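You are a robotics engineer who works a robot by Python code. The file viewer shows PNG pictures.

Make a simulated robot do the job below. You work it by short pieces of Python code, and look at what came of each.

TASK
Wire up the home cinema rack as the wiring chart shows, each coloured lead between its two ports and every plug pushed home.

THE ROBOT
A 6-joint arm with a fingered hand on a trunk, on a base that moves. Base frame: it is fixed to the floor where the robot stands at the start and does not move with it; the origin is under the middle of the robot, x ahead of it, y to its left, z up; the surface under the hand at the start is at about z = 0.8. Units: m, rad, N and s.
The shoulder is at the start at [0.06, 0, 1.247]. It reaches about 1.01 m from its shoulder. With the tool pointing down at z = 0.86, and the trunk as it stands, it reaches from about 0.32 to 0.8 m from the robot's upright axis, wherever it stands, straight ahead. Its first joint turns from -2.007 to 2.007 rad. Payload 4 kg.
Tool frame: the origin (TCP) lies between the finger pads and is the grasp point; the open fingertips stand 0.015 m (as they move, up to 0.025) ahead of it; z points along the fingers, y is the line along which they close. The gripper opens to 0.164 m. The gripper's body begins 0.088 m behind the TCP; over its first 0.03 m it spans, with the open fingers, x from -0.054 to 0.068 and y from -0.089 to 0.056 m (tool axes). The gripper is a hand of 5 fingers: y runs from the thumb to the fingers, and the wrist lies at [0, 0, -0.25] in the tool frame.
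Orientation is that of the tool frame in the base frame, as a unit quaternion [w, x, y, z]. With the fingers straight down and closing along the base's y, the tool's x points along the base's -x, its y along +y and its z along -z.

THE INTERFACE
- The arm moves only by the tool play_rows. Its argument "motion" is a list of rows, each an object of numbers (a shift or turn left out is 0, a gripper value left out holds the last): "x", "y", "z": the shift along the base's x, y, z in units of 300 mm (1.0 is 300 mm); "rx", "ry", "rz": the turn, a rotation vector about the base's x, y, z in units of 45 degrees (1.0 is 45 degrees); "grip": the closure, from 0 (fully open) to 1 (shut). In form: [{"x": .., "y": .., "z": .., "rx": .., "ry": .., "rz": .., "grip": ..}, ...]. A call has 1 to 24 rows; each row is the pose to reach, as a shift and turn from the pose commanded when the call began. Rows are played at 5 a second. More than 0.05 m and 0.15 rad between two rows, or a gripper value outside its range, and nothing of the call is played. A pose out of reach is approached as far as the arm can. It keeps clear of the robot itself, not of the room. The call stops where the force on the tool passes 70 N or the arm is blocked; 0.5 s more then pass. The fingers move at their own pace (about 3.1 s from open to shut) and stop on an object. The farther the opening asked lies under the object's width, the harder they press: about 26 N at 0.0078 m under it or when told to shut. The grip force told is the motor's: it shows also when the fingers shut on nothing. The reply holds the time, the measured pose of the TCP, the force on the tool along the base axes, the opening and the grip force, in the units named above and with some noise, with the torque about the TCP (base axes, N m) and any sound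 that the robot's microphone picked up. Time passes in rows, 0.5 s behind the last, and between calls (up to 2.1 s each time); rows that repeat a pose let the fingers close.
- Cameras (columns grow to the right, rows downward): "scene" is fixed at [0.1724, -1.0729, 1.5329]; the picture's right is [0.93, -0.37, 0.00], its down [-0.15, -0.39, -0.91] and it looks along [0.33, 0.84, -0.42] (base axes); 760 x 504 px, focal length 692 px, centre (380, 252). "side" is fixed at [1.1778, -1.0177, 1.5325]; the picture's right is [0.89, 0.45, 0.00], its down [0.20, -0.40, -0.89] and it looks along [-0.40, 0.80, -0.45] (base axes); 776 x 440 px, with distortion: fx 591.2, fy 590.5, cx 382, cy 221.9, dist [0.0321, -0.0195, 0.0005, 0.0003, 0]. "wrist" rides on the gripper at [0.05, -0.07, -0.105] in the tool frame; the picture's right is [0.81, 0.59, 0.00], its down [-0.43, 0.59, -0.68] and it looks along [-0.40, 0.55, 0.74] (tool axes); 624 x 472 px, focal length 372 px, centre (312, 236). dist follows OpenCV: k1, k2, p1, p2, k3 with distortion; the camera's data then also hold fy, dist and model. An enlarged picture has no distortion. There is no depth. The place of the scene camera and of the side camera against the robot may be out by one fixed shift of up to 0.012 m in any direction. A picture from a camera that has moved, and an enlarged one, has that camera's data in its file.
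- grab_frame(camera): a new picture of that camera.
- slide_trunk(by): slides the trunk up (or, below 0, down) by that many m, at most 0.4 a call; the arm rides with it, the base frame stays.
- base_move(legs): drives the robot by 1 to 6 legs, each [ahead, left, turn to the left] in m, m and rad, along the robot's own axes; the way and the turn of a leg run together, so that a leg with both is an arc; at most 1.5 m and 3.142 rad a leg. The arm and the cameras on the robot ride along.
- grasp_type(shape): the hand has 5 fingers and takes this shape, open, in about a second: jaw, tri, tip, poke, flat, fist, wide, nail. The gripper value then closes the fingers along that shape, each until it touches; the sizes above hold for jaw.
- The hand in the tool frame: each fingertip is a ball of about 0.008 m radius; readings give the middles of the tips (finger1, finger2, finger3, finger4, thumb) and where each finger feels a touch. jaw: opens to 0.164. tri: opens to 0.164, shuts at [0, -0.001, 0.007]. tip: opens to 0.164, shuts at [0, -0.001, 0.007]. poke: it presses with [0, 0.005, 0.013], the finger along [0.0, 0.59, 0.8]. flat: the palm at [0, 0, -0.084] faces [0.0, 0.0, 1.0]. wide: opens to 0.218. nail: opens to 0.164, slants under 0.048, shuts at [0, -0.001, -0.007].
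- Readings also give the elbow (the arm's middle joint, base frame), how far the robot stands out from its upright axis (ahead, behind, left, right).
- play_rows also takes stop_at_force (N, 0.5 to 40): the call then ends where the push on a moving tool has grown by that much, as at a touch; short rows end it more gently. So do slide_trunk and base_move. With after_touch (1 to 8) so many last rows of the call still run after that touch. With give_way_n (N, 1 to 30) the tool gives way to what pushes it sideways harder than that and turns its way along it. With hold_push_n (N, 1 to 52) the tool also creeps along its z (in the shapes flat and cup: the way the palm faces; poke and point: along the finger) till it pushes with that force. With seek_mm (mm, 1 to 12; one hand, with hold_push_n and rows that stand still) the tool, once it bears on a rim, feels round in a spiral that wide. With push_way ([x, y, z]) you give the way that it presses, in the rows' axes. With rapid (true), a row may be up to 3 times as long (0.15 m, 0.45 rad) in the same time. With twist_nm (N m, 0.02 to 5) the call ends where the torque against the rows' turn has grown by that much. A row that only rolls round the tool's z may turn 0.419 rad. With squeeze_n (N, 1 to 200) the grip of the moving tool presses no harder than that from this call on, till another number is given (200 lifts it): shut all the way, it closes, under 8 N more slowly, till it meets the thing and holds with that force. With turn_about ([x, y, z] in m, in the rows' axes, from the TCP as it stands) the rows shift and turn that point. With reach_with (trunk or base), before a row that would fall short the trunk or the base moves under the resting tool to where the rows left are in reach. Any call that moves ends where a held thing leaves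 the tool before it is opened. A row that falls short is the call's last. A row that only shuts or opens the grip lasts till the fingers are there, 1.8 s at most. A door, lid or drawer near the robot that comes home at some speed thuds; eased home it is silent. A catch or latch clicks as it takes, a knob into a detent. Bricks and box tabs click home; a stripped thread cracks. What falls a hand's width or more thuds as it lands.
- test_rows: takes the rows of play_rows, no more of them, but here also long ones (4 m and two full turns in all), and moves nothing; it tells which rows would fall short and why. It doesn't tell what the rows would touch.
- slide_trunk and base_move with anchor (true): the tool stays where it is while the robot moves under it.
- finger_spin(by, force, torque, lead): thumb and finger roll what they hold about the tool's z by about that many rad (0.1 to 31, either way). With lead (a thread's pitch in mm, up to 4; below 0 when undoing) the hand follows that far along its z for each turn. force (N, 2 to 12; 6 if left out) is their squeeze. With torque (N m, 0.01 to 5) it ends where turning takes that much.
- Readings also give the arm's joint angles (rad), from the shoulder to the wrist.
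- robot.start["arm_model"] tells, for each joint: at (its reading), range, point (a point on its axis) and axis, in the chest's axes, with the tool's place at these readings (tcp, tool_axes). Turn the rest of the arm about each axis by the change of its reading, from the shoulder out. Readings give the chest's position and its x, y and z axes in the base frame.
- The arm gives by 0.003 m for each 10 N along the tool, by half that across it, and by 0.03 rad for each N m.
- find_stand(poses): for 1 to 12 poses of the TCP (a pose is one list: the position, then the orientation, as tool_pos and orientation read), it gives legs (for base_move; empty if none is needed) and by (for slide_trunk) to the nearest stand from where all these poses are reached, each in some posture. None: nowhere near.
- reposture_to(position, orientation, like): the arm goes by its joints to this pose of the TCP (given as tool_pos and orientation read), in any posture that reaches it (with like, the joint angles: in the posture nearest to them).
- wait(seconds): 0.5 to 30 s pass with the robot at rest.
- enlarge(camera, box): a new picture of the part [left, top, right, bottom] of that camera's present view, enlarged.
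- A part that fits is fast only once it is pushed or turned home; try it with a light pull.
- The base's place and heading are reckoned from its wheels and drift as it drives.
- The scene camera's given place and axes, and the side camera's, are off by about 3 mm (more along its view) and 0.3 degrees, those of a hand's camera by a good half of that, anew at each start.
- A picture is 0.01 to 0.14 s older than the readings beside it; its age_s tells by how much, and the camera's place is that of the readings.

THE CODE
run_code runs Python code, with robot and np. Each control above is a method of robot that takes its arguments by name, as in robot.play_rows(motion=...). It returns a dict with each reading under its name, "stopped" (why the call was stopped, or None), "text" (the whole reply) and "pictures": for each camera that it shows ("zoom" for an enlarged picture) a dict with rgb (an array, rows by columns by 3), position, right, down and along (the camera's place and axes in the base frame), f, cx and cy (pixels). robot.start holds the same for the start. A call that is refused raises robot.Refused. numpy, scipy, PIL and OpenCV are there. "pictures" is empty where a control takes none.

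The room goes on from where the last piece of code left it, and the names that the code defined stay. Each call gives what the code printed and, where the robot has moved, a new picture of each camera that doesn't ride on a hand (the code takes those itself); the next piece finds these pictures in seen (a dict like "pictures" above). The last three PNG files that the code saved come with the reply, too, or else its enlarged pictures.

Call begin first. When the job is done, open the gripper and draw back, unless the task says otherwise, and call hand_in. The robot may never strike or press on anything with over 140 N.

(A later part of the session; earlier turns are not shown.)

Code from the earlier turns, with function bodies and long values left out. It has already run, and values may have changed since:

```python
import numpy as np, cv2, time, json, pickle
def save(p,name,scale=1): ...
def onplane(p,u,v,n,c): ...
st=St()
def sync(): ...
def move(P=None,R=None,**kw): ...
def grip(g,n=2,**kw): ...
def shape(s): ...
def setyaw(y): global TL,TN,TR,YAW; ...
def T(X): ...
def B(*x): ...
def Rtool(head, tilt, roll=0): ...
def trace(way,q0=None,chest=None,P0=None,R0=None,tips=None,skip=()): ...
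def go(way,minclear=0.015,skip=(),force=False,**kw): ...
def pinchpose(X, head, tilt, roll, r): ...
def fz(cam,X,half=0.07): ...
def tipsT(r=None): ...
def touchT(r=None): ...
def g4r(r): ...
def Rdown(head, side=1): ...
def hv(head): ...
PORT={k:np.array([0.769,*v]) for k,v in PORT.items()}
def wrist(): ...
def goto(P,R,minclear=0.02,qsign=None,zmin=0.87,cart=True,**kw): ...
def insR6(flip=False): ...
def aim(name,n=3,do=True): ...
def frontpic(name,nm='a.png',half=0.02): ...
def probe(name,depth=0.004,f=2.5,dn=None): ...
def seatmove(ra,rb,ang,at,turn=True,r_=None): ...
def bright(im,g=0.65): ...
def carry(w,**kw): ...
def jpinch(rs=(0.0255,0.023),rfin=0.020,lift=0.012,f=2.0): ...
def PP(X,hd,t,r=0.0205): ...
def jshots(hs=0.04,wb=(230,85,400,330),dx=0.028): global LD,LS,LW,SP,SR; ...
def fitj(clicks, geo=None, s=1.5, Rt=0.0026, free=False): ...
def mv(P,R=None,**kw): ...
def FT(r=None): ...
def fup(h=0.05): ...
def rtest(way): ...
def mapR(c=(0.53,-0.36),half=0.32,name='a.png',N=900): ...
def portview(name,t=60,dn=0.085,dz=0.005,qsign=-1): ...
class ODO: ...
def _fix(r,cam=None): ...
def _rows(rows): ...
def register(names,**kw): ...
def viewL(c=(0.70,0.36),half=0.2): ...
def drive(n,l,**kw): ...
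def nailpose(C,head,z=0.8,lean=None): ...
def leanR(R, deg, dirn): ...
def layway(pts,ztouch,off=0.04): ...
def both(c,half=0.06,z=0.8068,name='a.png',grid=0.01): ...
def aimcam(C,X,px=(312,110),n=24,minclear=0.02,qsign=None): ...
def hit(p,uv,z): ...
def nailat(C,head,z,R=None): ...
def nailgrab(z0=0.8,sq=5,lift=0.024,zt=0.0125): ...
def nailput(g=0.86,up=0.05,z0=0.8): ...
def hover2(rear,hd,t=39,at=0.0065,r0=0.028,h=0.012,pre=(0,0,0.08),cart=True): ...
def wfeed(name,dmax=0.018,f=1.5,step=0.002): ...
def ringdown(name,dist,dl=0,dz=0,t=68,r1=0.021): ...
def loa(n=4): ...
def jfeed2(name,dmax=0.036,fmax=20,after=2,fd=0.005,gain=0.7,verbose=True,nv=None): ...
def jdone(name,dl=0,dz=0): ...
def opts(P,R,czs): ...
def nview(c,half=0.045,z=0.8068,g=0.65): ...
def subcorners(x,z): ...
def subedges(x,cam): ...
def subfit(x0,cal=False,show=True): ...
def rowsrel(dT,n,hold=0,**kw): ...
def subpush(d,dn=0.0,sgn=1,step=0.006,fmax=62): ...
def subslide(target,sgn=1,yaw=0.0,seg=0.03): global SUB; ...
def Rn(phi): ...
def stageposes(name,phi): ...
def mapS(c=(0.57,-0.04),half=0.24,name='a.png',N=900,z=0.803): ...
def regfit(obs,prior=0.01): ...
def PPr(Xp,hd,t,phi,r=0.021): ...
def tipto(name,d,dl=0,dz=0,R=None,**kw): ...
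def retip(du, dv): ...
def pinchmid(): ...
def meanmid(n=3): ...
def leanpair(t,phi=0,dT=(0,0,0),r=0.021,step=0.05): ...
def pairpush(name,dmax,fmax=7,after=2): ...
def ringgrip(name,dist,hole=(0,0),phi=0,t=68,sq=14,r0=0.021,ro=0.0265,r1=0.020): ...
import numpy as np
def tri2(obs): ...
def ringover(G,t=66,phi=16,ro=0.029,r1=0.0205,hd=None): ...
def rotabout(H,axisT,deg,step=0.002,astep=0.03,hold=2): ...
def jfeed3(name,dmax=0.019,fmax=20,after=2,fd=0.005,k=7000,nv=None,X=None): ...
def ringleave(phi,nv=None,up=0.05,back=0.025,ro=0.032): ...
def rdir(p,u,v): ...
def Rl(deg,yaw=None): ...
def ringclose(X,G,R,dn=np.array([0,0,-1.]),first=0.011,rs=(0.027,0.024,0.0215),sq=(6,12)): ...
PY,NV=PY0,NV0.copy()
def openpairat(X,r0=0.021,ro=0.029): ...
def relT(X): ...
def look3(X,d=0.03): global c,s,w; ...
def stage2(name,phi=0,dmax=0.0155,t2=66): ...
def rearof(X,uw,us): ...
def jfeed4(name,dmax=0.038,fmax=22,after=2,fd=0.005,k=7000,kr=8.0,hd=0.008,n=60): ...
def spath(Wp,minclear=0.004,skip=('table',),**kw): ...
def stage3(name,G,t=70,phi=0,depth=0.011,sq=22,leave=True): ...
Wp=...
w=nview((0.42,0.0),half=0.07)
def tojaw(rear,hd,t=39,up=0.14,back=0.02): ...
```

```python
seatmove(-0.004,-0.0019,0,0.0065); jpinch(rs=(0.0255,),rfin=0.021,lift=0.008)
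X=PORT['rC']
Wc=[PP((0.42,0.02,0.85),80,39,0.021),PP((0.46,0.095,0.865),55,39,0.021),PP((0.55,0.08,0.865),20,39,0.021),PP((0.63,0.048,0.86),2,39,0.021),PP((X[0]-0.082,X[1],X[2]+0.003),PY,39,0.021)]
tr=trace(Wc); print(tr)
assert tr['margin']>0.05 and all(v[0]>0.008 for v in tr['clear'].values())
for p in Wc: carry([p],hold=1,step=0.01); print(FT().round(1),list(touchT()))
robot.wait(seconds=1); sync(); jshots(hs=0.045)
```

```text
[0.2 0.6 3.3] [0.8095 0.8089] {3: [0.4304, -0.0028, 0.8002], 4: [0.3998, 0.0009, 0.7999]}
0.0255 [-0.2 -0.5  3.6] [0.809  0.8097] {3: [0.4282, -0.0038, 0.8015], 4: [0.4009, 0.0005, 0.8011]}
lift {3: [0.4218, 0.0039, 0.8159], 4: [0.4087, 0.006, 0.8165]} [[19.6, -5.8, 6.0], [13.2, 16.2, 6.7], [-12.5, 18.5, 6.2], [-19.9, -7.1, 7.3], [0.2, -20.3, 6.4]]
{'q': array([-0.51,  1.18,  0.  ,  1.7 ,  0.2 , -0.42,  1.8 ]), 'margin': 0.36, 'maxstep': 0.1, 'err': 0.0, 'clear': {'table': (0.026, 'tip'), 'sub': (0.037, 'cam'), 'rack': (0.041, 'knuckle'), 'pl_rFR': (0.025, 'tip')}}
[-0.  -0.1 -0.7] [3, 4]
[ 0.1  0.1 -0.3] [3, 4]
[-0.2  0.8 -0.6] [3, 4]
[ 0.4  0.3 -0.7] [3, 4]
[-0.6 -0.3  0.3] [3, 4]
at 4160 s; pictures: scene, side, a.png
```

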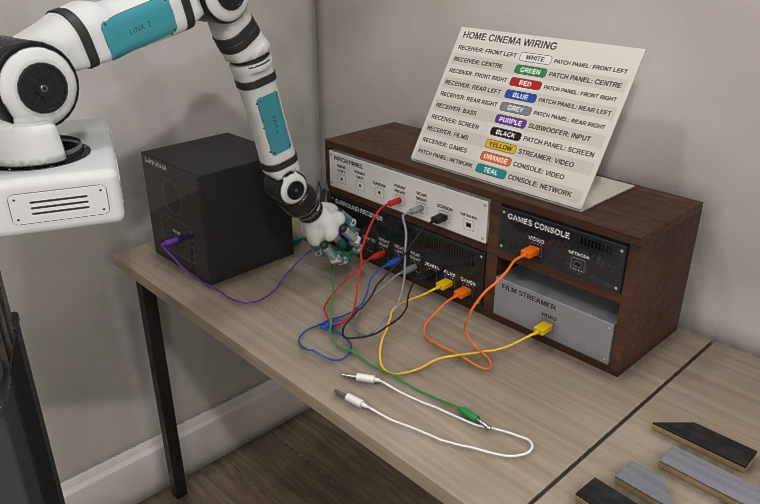

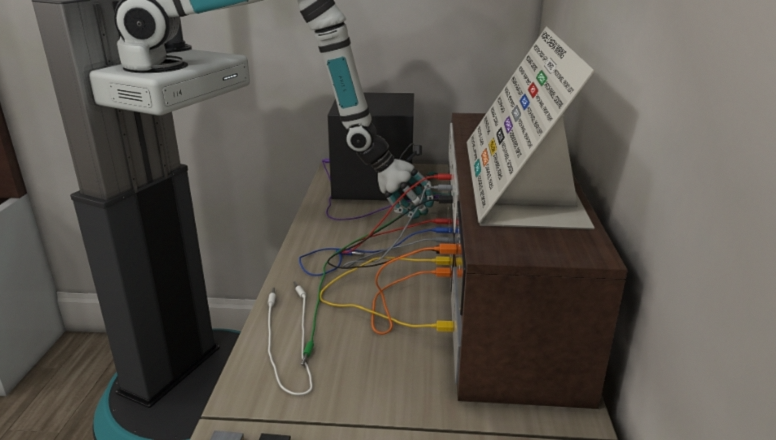

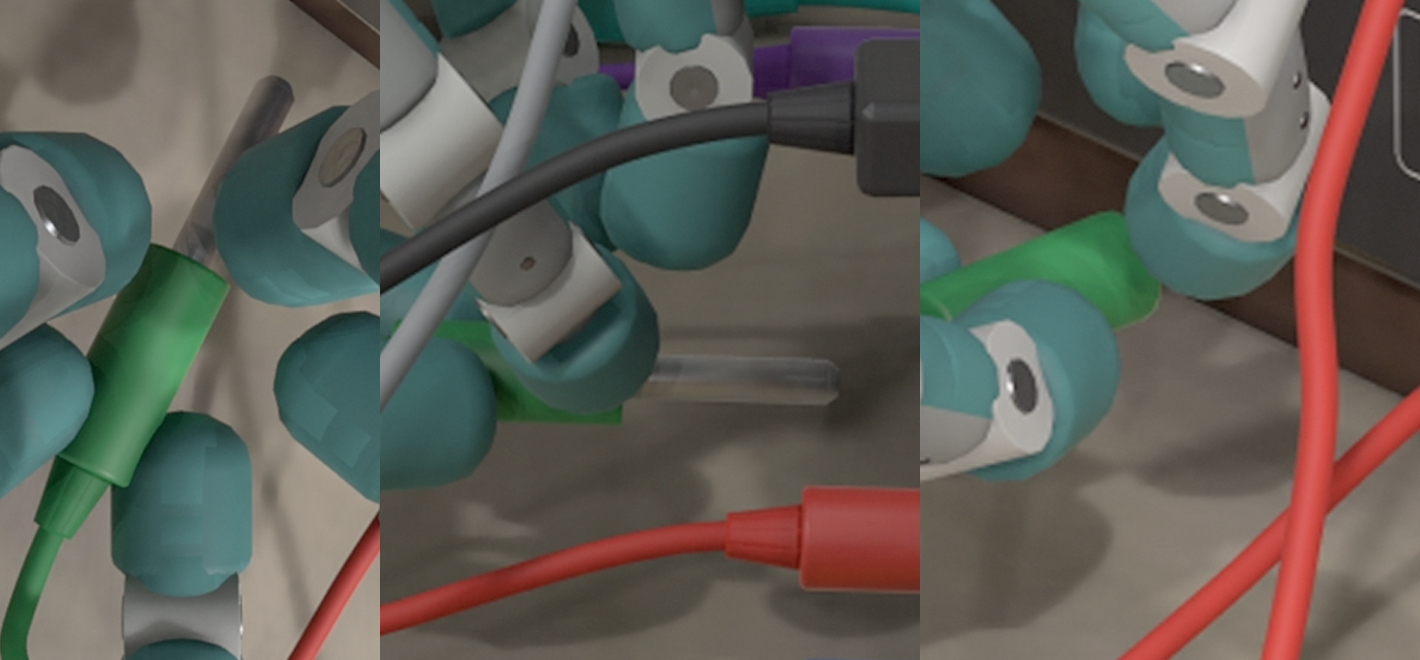

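```python
fitj({'w':{'T':(284,77),'f':(191,265),'r':(92,472),'e':(55,531)},'d':{'T':(841,383),'a':(670,378),'a2':(492,372)},'s':{'a':(1118,269)}})
Rins=Rl(-2)@insR6(); tipto('rC',0.008,R=Rins); m=aim('rC',n=2,do=False); frontpic('rC')
```

```text
tip T [0.7405 0.0424 0.8429] tool [ 0.0233 -0.0098  0.045 ] d [ 0.7329 -0.2536  0.6314] yaw,pitch [ 1.1 -0.3] sd [0.35 0.23 0.68] [0.4 0.3]
geo [30.  31.5 11. ] camshift [ 0.9  0.7 -0.  -0. ] res 2.2 0.84 ins tilt 39.2
tips behind pin tip [28.4 38.2 57.4 57.1 38.6]
tip [-7.6 -0.9  0.4] [-0.1 -0.2  0.1] [3, 4] 
aim dn,dl,dz [[7.6, 0.9, -0.8], [7.7, 0.8, -0.9]] score 0.5 size [27.72 21.89]
at 4162 s; pictures: scene, side, a.png
```

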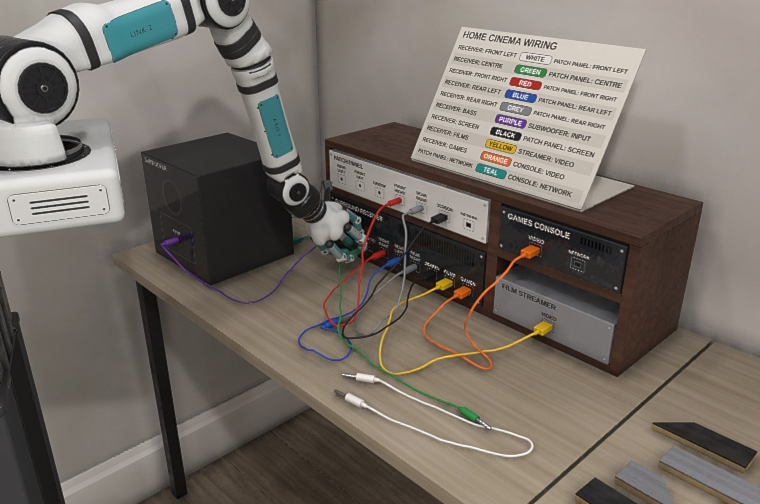

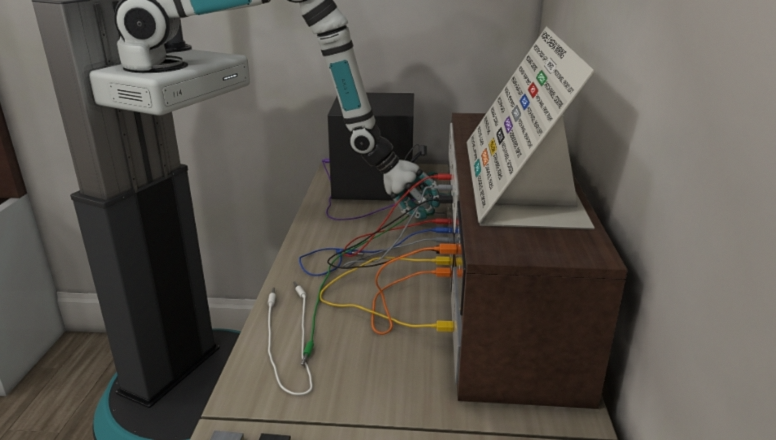

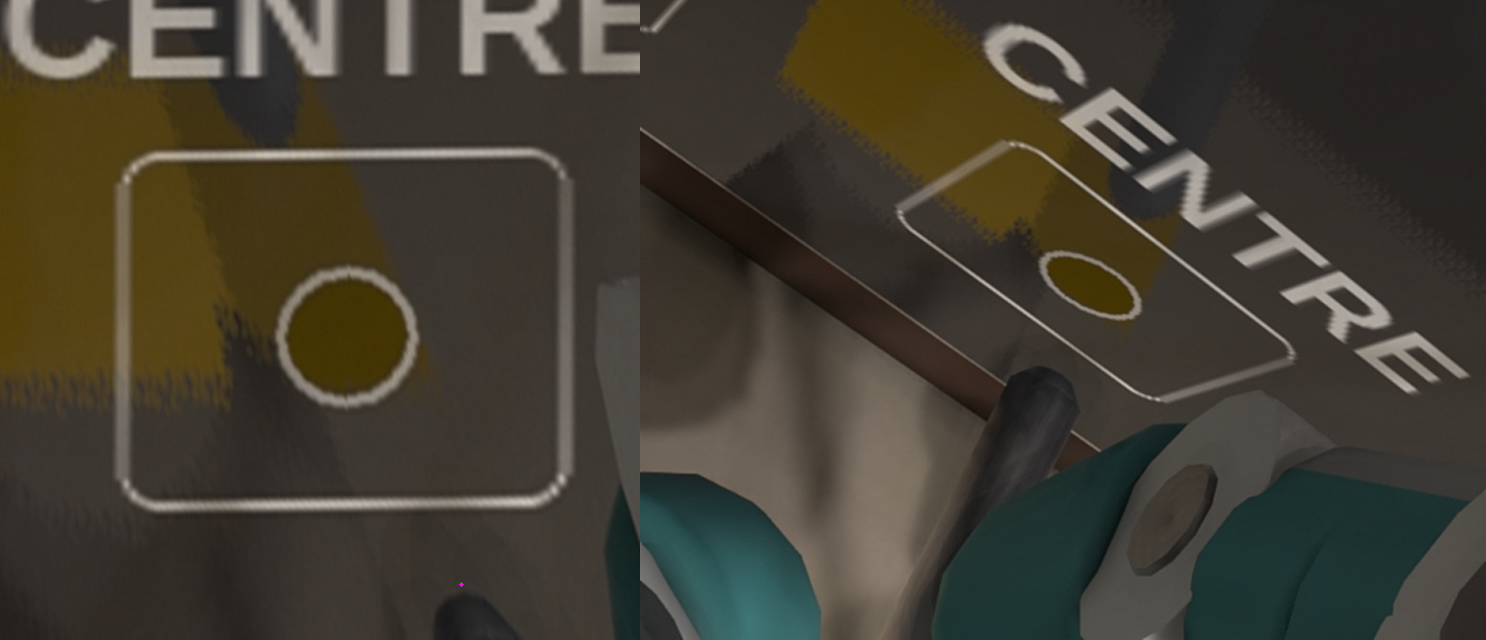

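```python
move(st.P+B(0,0.0008,-0.0006),hold=2,quiet=True)
ok=probe('rC',0.005,f=1.3)
if ok:
    wfeed('rC',0.011); stage2('rC',t2=66)
else: frontpic('rC')
```

```text
-3.0 [ 0.1 -0.2  0.2] [] | -2.0 [ 0.2 -0.3 -0.7] [] | -1.0 [-0.2 -0.2 -0.1] [] | -0.0 [-0.1 -0.2 -0.3] [] | 1.0 [ 0.4  0.4 -0.5] [] | 2.0 [ 0.  -0.4  0.1] [] | 3.0 [-0.4 -0.1  0.2] [] | 4.0 [-0.1  0.3 -0.1] [] | 5.0 [ 0.3 -0.5  0.1] [] | free
5.5 [-0.4, -0.6, -0.4] [3, 4] | 7.7 [-0.2, -0.4, -0.0] [3, 4] | 8.0 [0.1, -0.3, 0.0] [3, 4] | 9.9 [-1.5, -0.9, 0.4] [3, 4]
0.88 {'rack': (0.01, 'knuckle'), 'pl_rFR': (0.018, 'tip')}
46 [-1.8 -0.9  0.1] {3: [0.7189, 0.0334, 0.8444], 4: [0.7198, 0.0463, 0.8442]} None
0.62 {'rack': (0.014, 'tip'), 'pl_rFR': (0.019, 'tip')}
56 [-1.3 -0.9  0.1] {3: [0.7194, 0.0337, 0.8442], 4: [0.7198, 0.0481, 0.8443]} None
{3: [-47.5, -7.2, -0.6], 4: [-47.1, 7.2, -0.5]}
10.7 [-2.3, -1.0, 0.4] [3, 4] | 11.0 [-4.3, -0.7, 0.7] [3, 4] | 10.2 [-4.3, -1.1, 0.2] [3, 4] | 10.4 [-5.4, -0.7, 0.4] [3, 4]
{3: [-46.6, -6.4, -1.4], 4: [-46.0, 6.8, -1.4]}
[-0.4  0.2  0.3]
0.37 {'rack': (0.019, 'tip'), 'pl_rFR': (0.019, 'tip')}
66 [-1.1 -0.4  0.6] {3: [0.7193, 0.0323, 0.845], 4: [0.7189, 0.0459, 0.8435]} None
{3: [-47.6, -8.6, 0.2], 4: [-48.0, 5.0, -1.3]}
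 [-1.   0.4  0.9] [3, 4] |  [-0.1  1.1  0.9] [3, 4] |  [-0.6 -0.3  0.8] [] | [[-25.4, -1.4, 48.4], [-32.9, -28.8, 28.5], [-46.0, -18.1, -1.0], [-46.1, 16.7, -0.5], [-33.3, 27.0, 28.9]]
at 4186 s; pictures: scene, side, a.png, b.png
```

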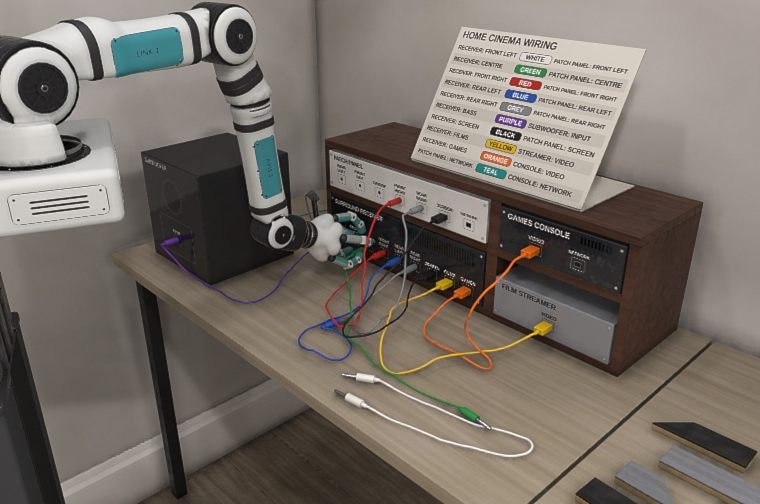

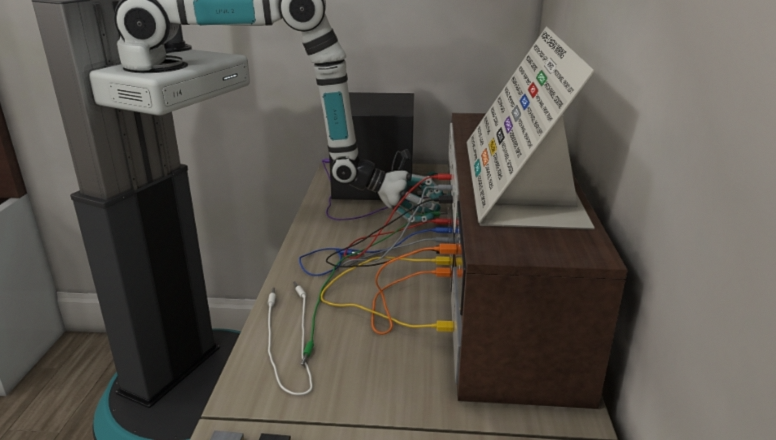

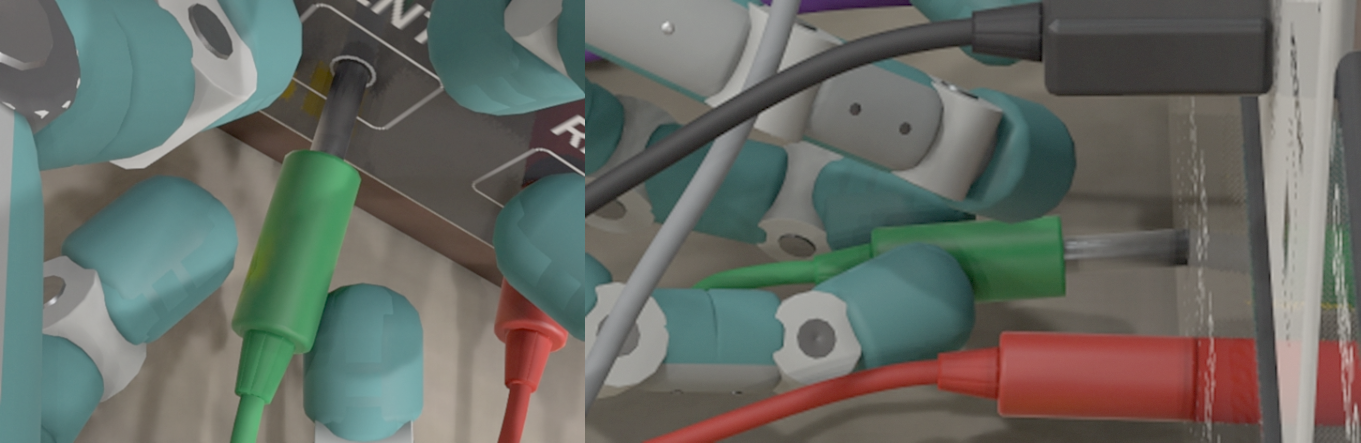

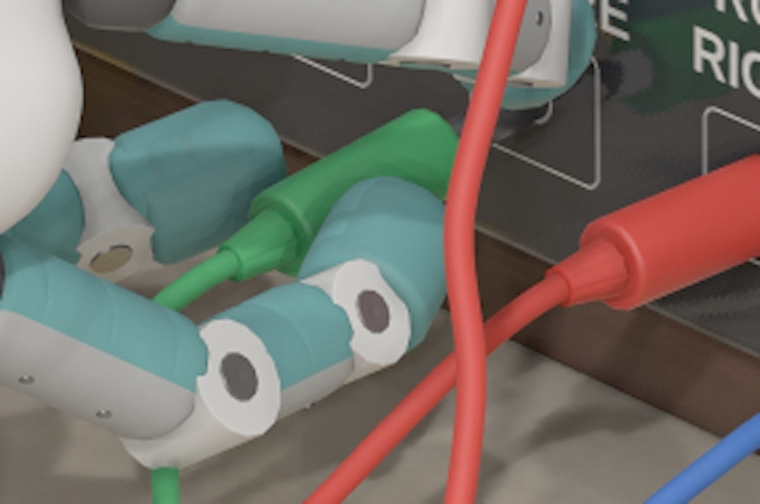

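```python
Xr=rearof(X,(272,333),(875,268)); print((T(onplane(w,272*624/585,333*624/585,TN,X[0]-0.052))-X)*1000)
G=np.array([-0.041,-0.0016,-0.0032])
stage3('rC',G,t=65,depth=0.0095)
```

```text
rear [-51.4  -2.6  -5.4]
[-52.      -1.3709  -2.4167]
0.39 {'pl_rFR': (0.002, 'knuckle')}
[1.4 0.5 0.2] []
[-0.1 -0.2  0.1] [] [[-47.4, -16.8, -14.0], [-47.6, 16.8, -13.7]]
[-0.2 -0.4  0. ] [] [[-48.3, -15.6, -15.9], [-48.2, 14.1, -15.2]]
[-0.1 -0.1 -0. ] [] [[-47.3, -13.6, -18.4], [-48.0, 10.5, -18.2]]
off [ 0.2 -0.9  0.4]
0.0001 6.3 [ 0.  -0.1  0.2] {}
0.0001 12.2 [ 0.3 -0.3  0.2] {}
Traceback (most recent call last):
  File "code486", line 3, in <module>
    stage3('rC',G,t=65,depth=0.0095)
    ~~~~~~^^^^^^^^^^^^^^^^^^^^^^^^^^
  File "code467", line 7, in stage3
    if len(touchT())<4: raise Exception('grip')
                        ^^^^^^^^^^^^^^^^^^^^^^^
Exception: grip
at 4196 s; pictures: scene, side
```

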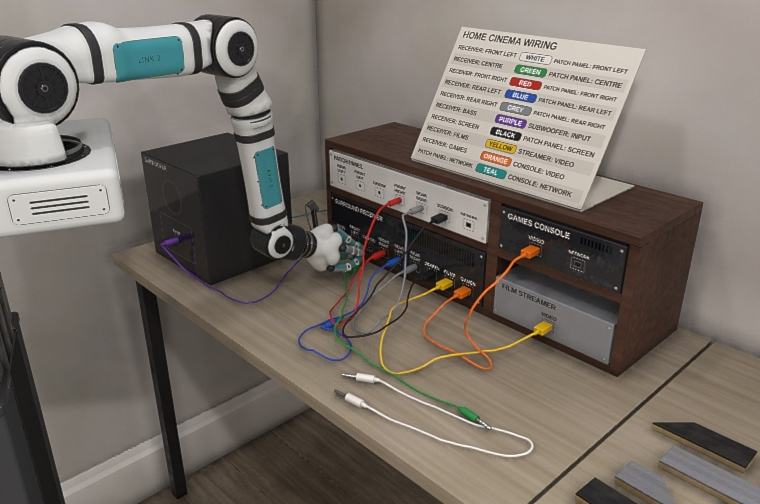

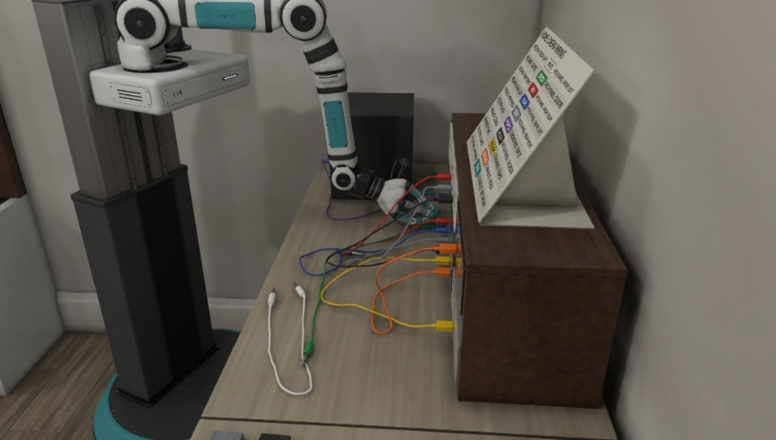

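```python
look3(X,0.05); import shutil; shutil.copy('a.png','c.png')
mv(st.P+B(-0.01,0.01,0.07),step=0.01,hold=2); grip(g4r(0.028),2,squeeze_n=200)
w=wrist(); save(bright(cv2.resize(w['rgb'],None,fx=1.5,fy=1.5),0.65),'a.png')
p=fz('scene',B(0.68,0.02,0.82),0.07); save(bright(p['rgb'],0.7),'b.png')
```

```text
at 4203 s; pictures: scene, side, c.png, a.png, b.png
```

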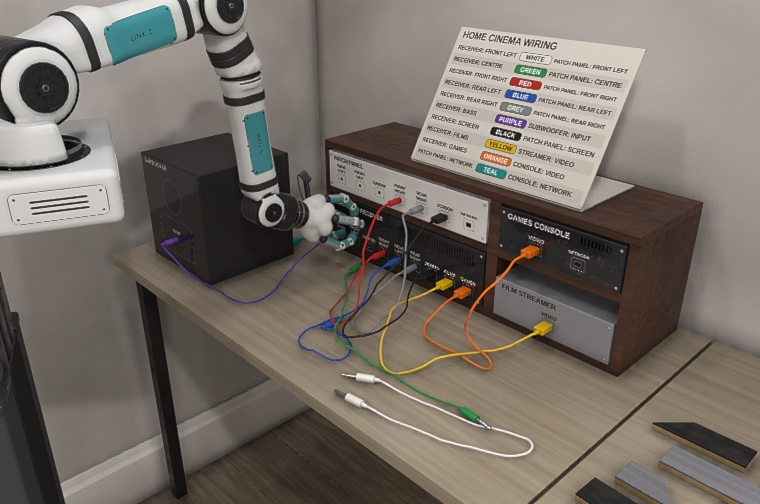

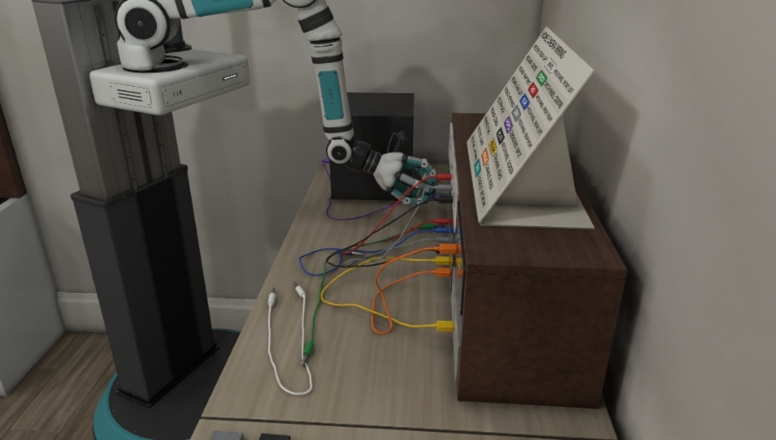

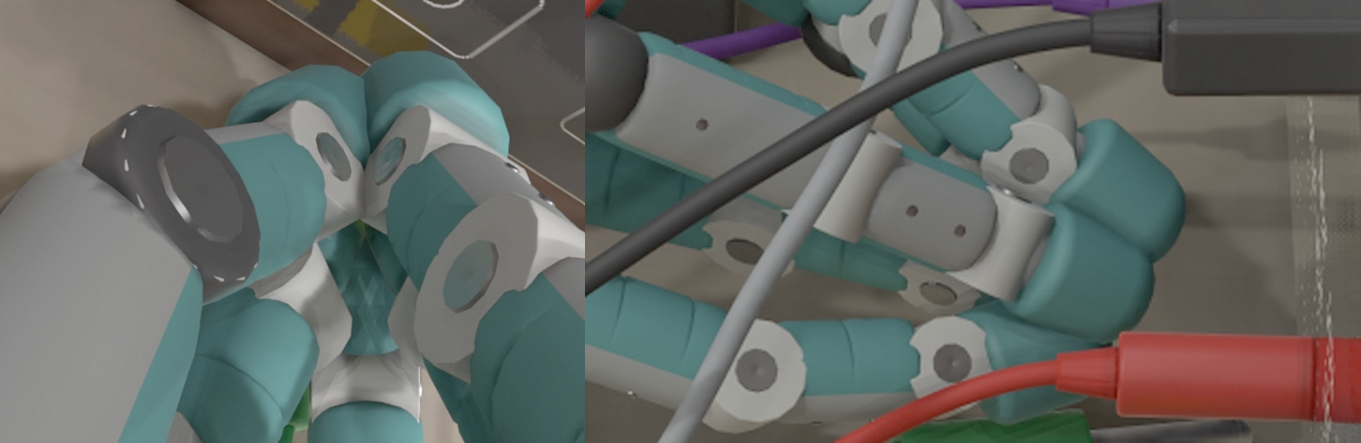

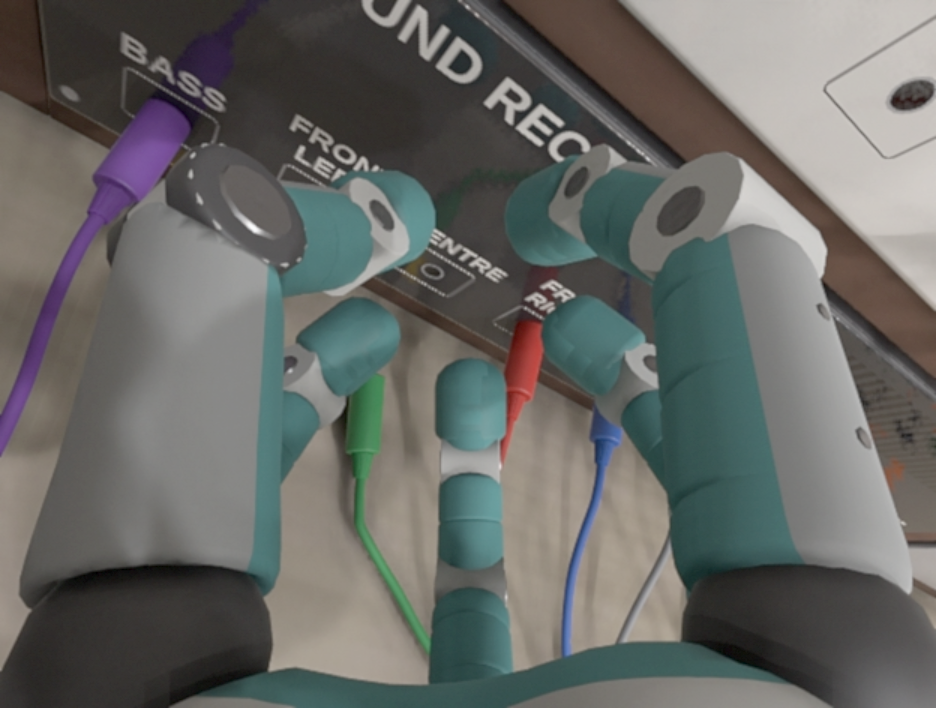

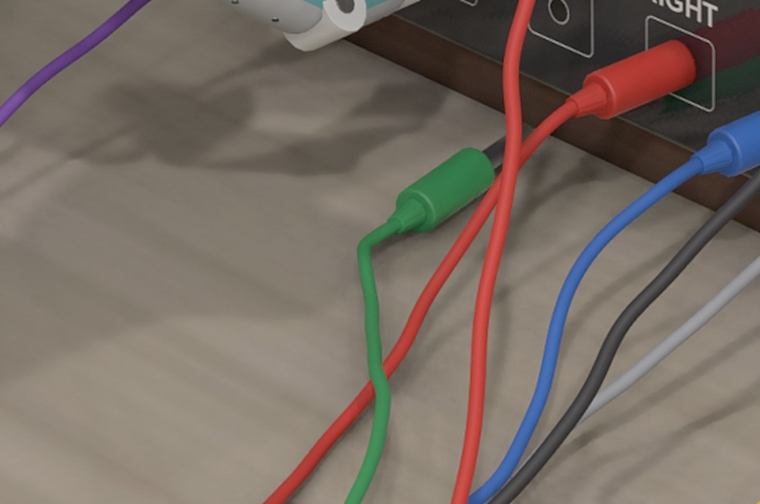

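```python
go([(B(0.62,0.07,1.0),Rtool(0,45,-72)),(B(0.53,0.07,1.03),Rtool(-25,35,-72))],step=0.025,hold=2)
p=fz('scene',B(0.54,-0.11,0.82),0.07); save(bright(p['rgb'],0.7),'b.png')
p=fz('side',B(0.55,-0.11,0.82),0.07); save(bright(p['rgb'],0.7),'c.png')
grip(0.3,3); w=wrist(); save(bright(cv2.resize(w['rgb'],None,fx=2,fy=2,interpolation=cv2.INTER_CUBIC),0.65),'a.png')
```

```text
at 4207 s; pictures: scene, side, b.png, c.png, a.png
```

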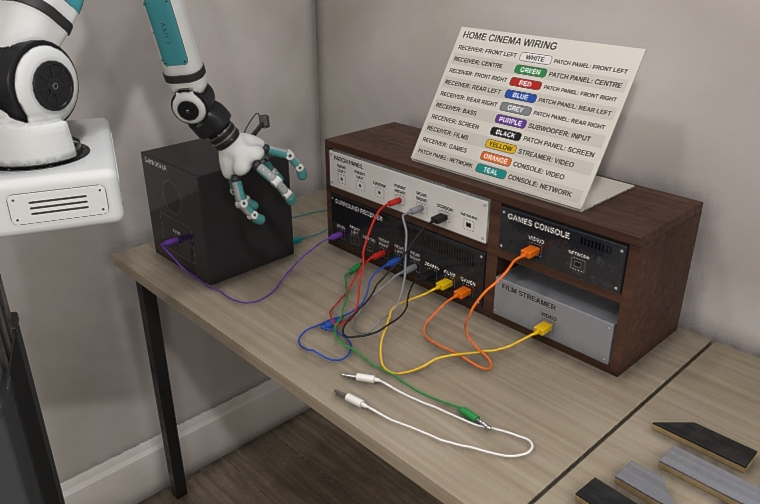

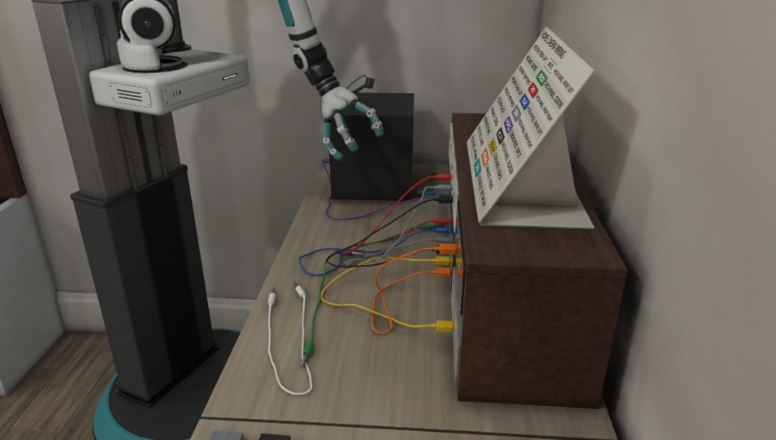

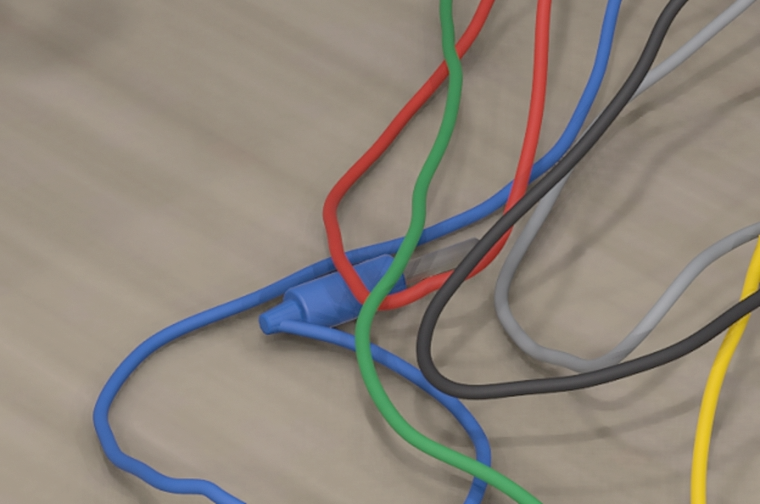

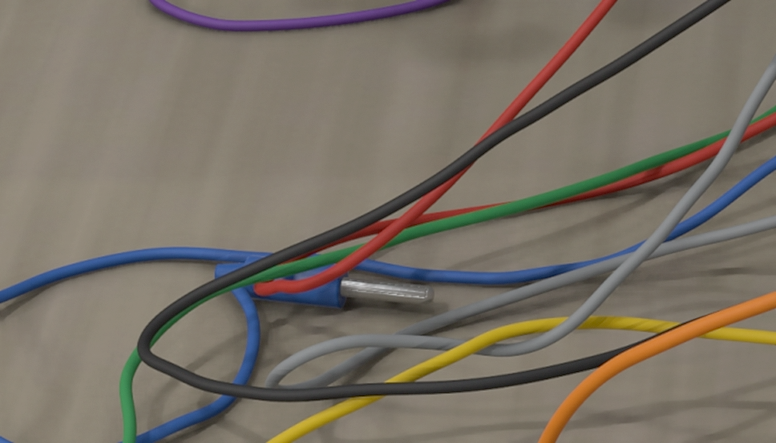

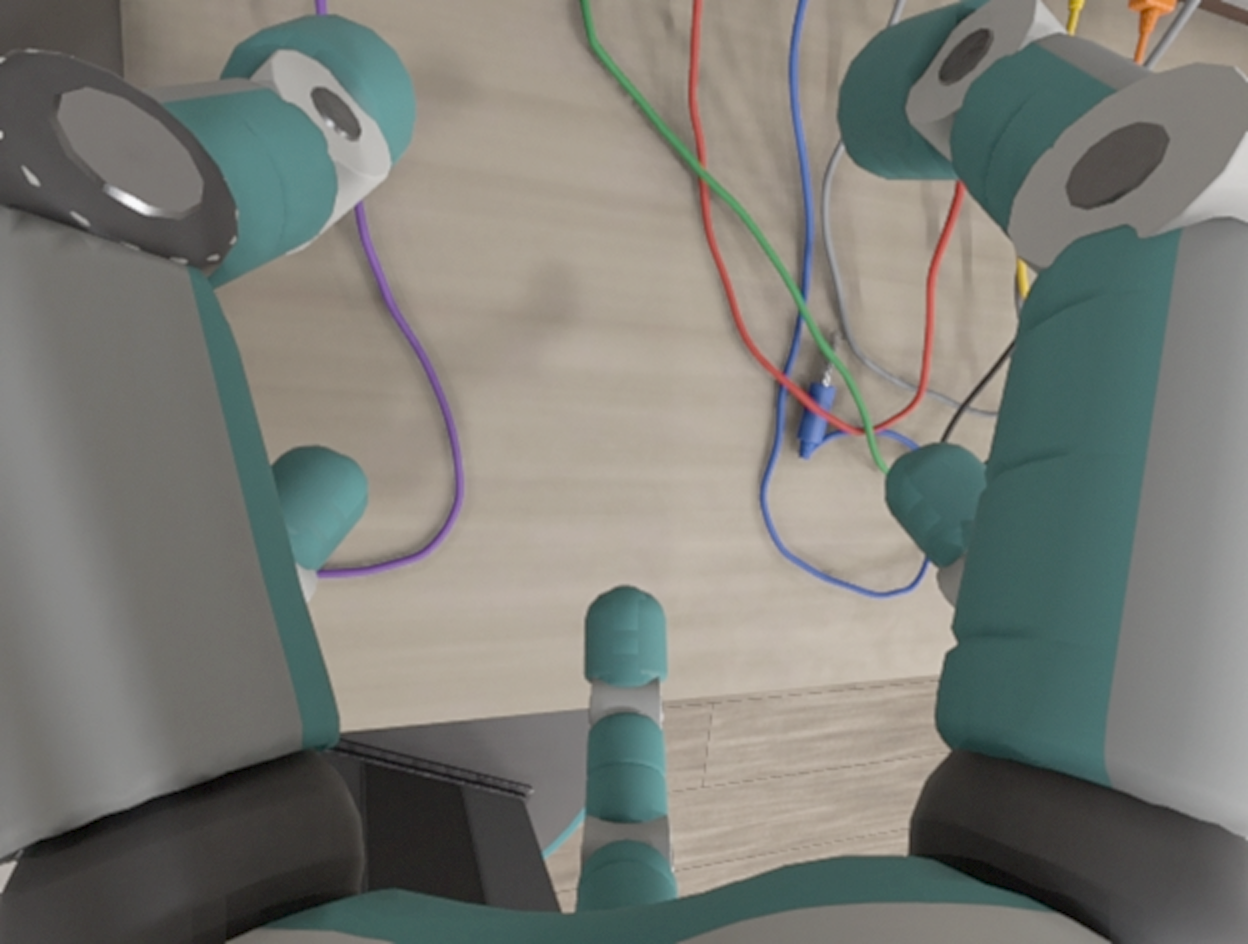

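```python
both((0.48,-0.51),0.06,grid=0.01)
go([(B(0.50,-0.25,1.10),Rtool(-25,32,-72))],step=0.03,astep=0.1,hold=0)
for h in (-100,80): opts(B(0.485,-0.51,0.83),Rdown(h),(1.34,))
```

```text
1.34 [(0.53, [0.47, 1.4, 0.0, 1.04, -0.0, 0.71, 2.47], {})]
1.34 [(0.71, [0.47, 1.4, 0.0, 1.03, -0.0, 0.71, -0.67], {})]
at 4210 s; pictures: scene, side, a.png
```

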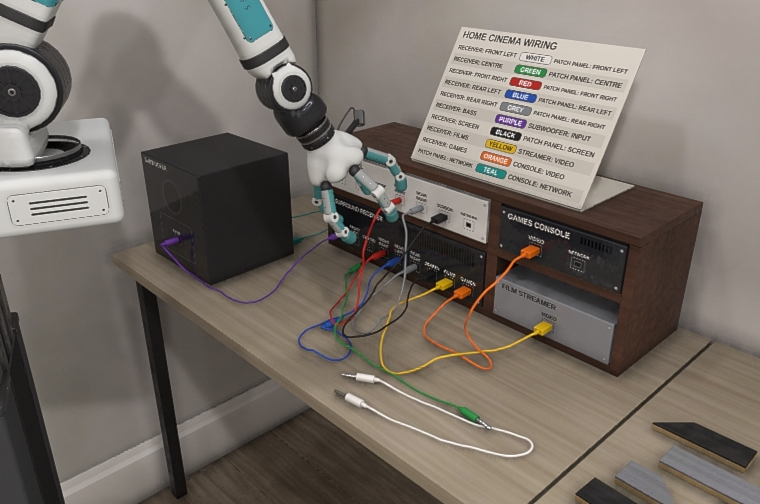

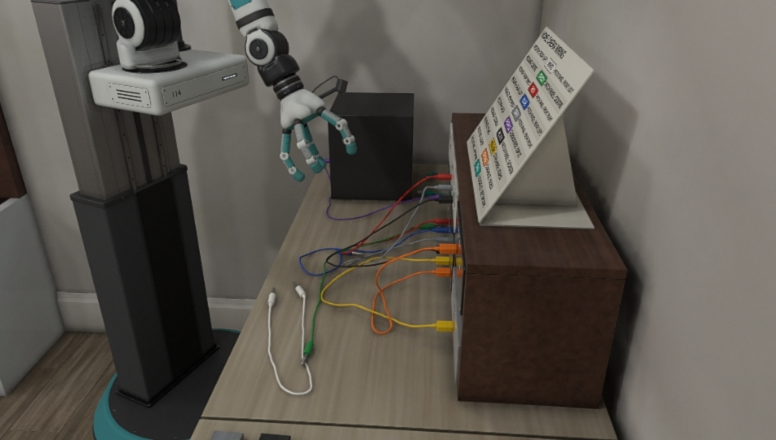

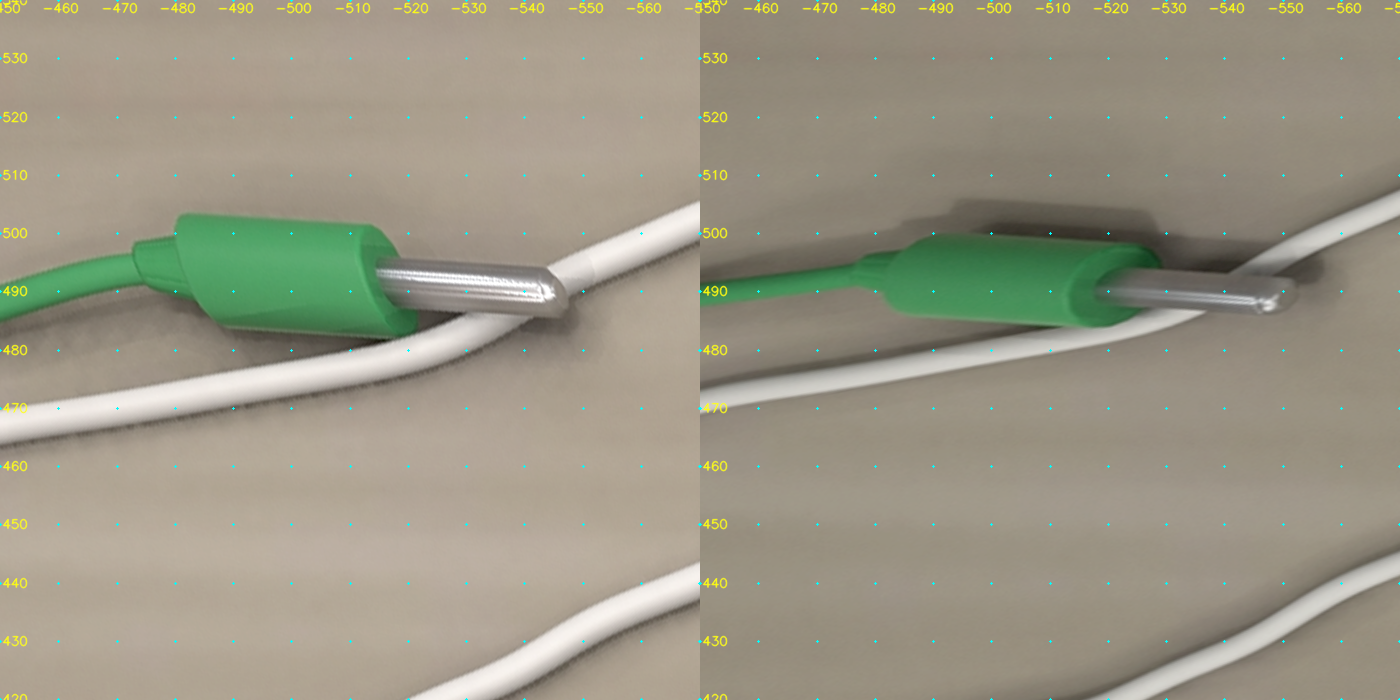

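```python
P,R=pinchpose(B(0.46,-0.045,0.808),-40,39,-72,0.028); opts(P,R,(1.34,))
shape('nail'); grip(0.79,2,squeeze_n=200)
goto(B(0.485,-0.48,1.0),Rdown(86),qsign=1,cart=False,zmin=0.97)
nailat((0.493,-0.497),86,0.86); print(st.r['joint angles'],tipsT())
w=nview((0.49,-0.50),half=0.05)
```

```text
1.34 [(0.44, [-0.62, 1.22, 0.0, 2.12, 0.78, -0.81, 2.11], {}), (0.44, [-0.62, 1.22, 0.0, 2.12, -2.36, 0.81, -1.03], {})]
[0.449, 1.306, 0.0, 1.131, -0.002, 0.71, -0.759] [[ 0.4637 -0.383   0.8708]
 [ 0.5149 -0.4842  0.8685]
 [ 0.5113 -0.5144  0.8679]
 [ 0.4509 -0.6049  0.8684]
 [ 0.4677 -0.4959  0.8676]]
at 4225 s; pictures: scene, side, a.png
```

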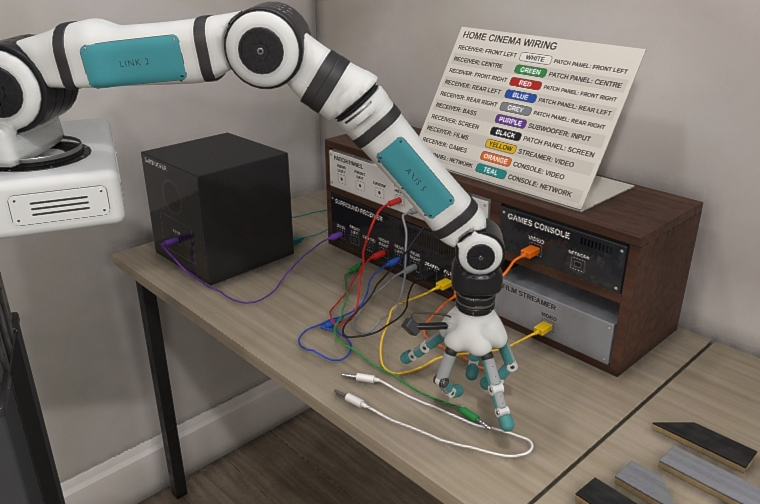

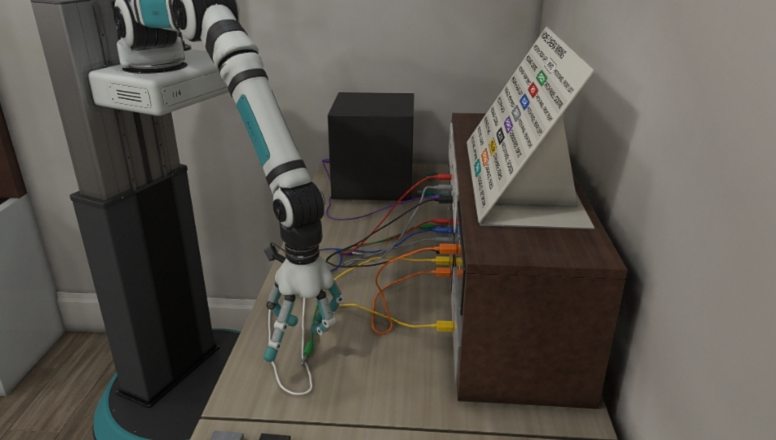

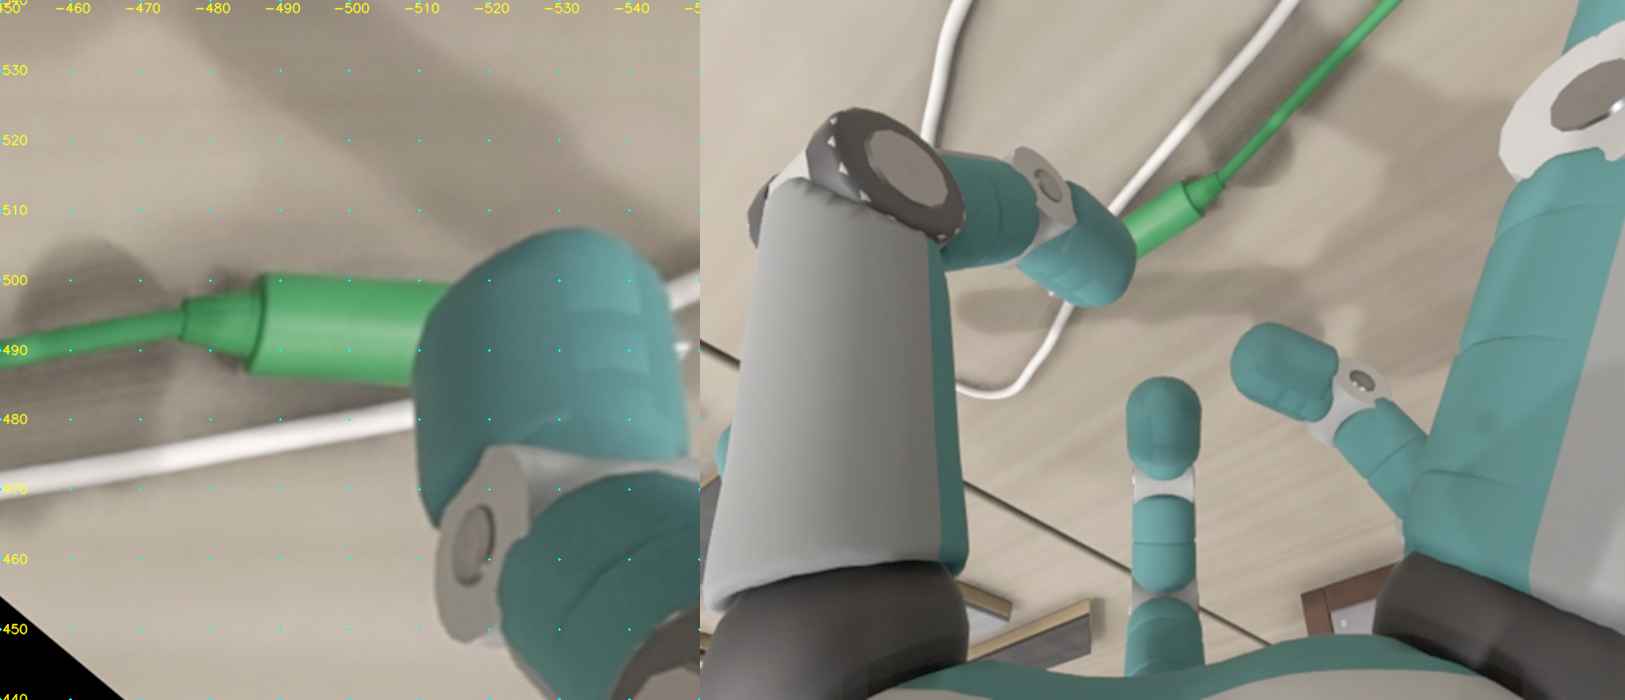

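```python
nailat((0.4925,-0.5012),86,0.83); nailgrab(0.8,lift=0.03)
p=fz('scene',B(0.485,-0.5,0.82),0.06); save(bright(p['rgb'],0.7),'b.png')
w=wrist(); save(bright(w['rgb'],0.65),'a.png')
```

```text
down [-0.3 -0.4  2.4] [0.8101 0.8079 0.8073 0.808  0.8078] [2, 3, 5]
0.0138 4.2 [-0.1  0.2  3.3] [2, 3, 4, 5] None
0.0135 4.8 [ 0.1  0.1 -0.5] {2: [0.4983, -0.4955, 0.8365], 3: [0.4977, -0.5086, 0.8373], 5: [0.4829, -0.5001, 0.8375]} None
at 4238 s; pictures: scene, side, b.png, a.png
```

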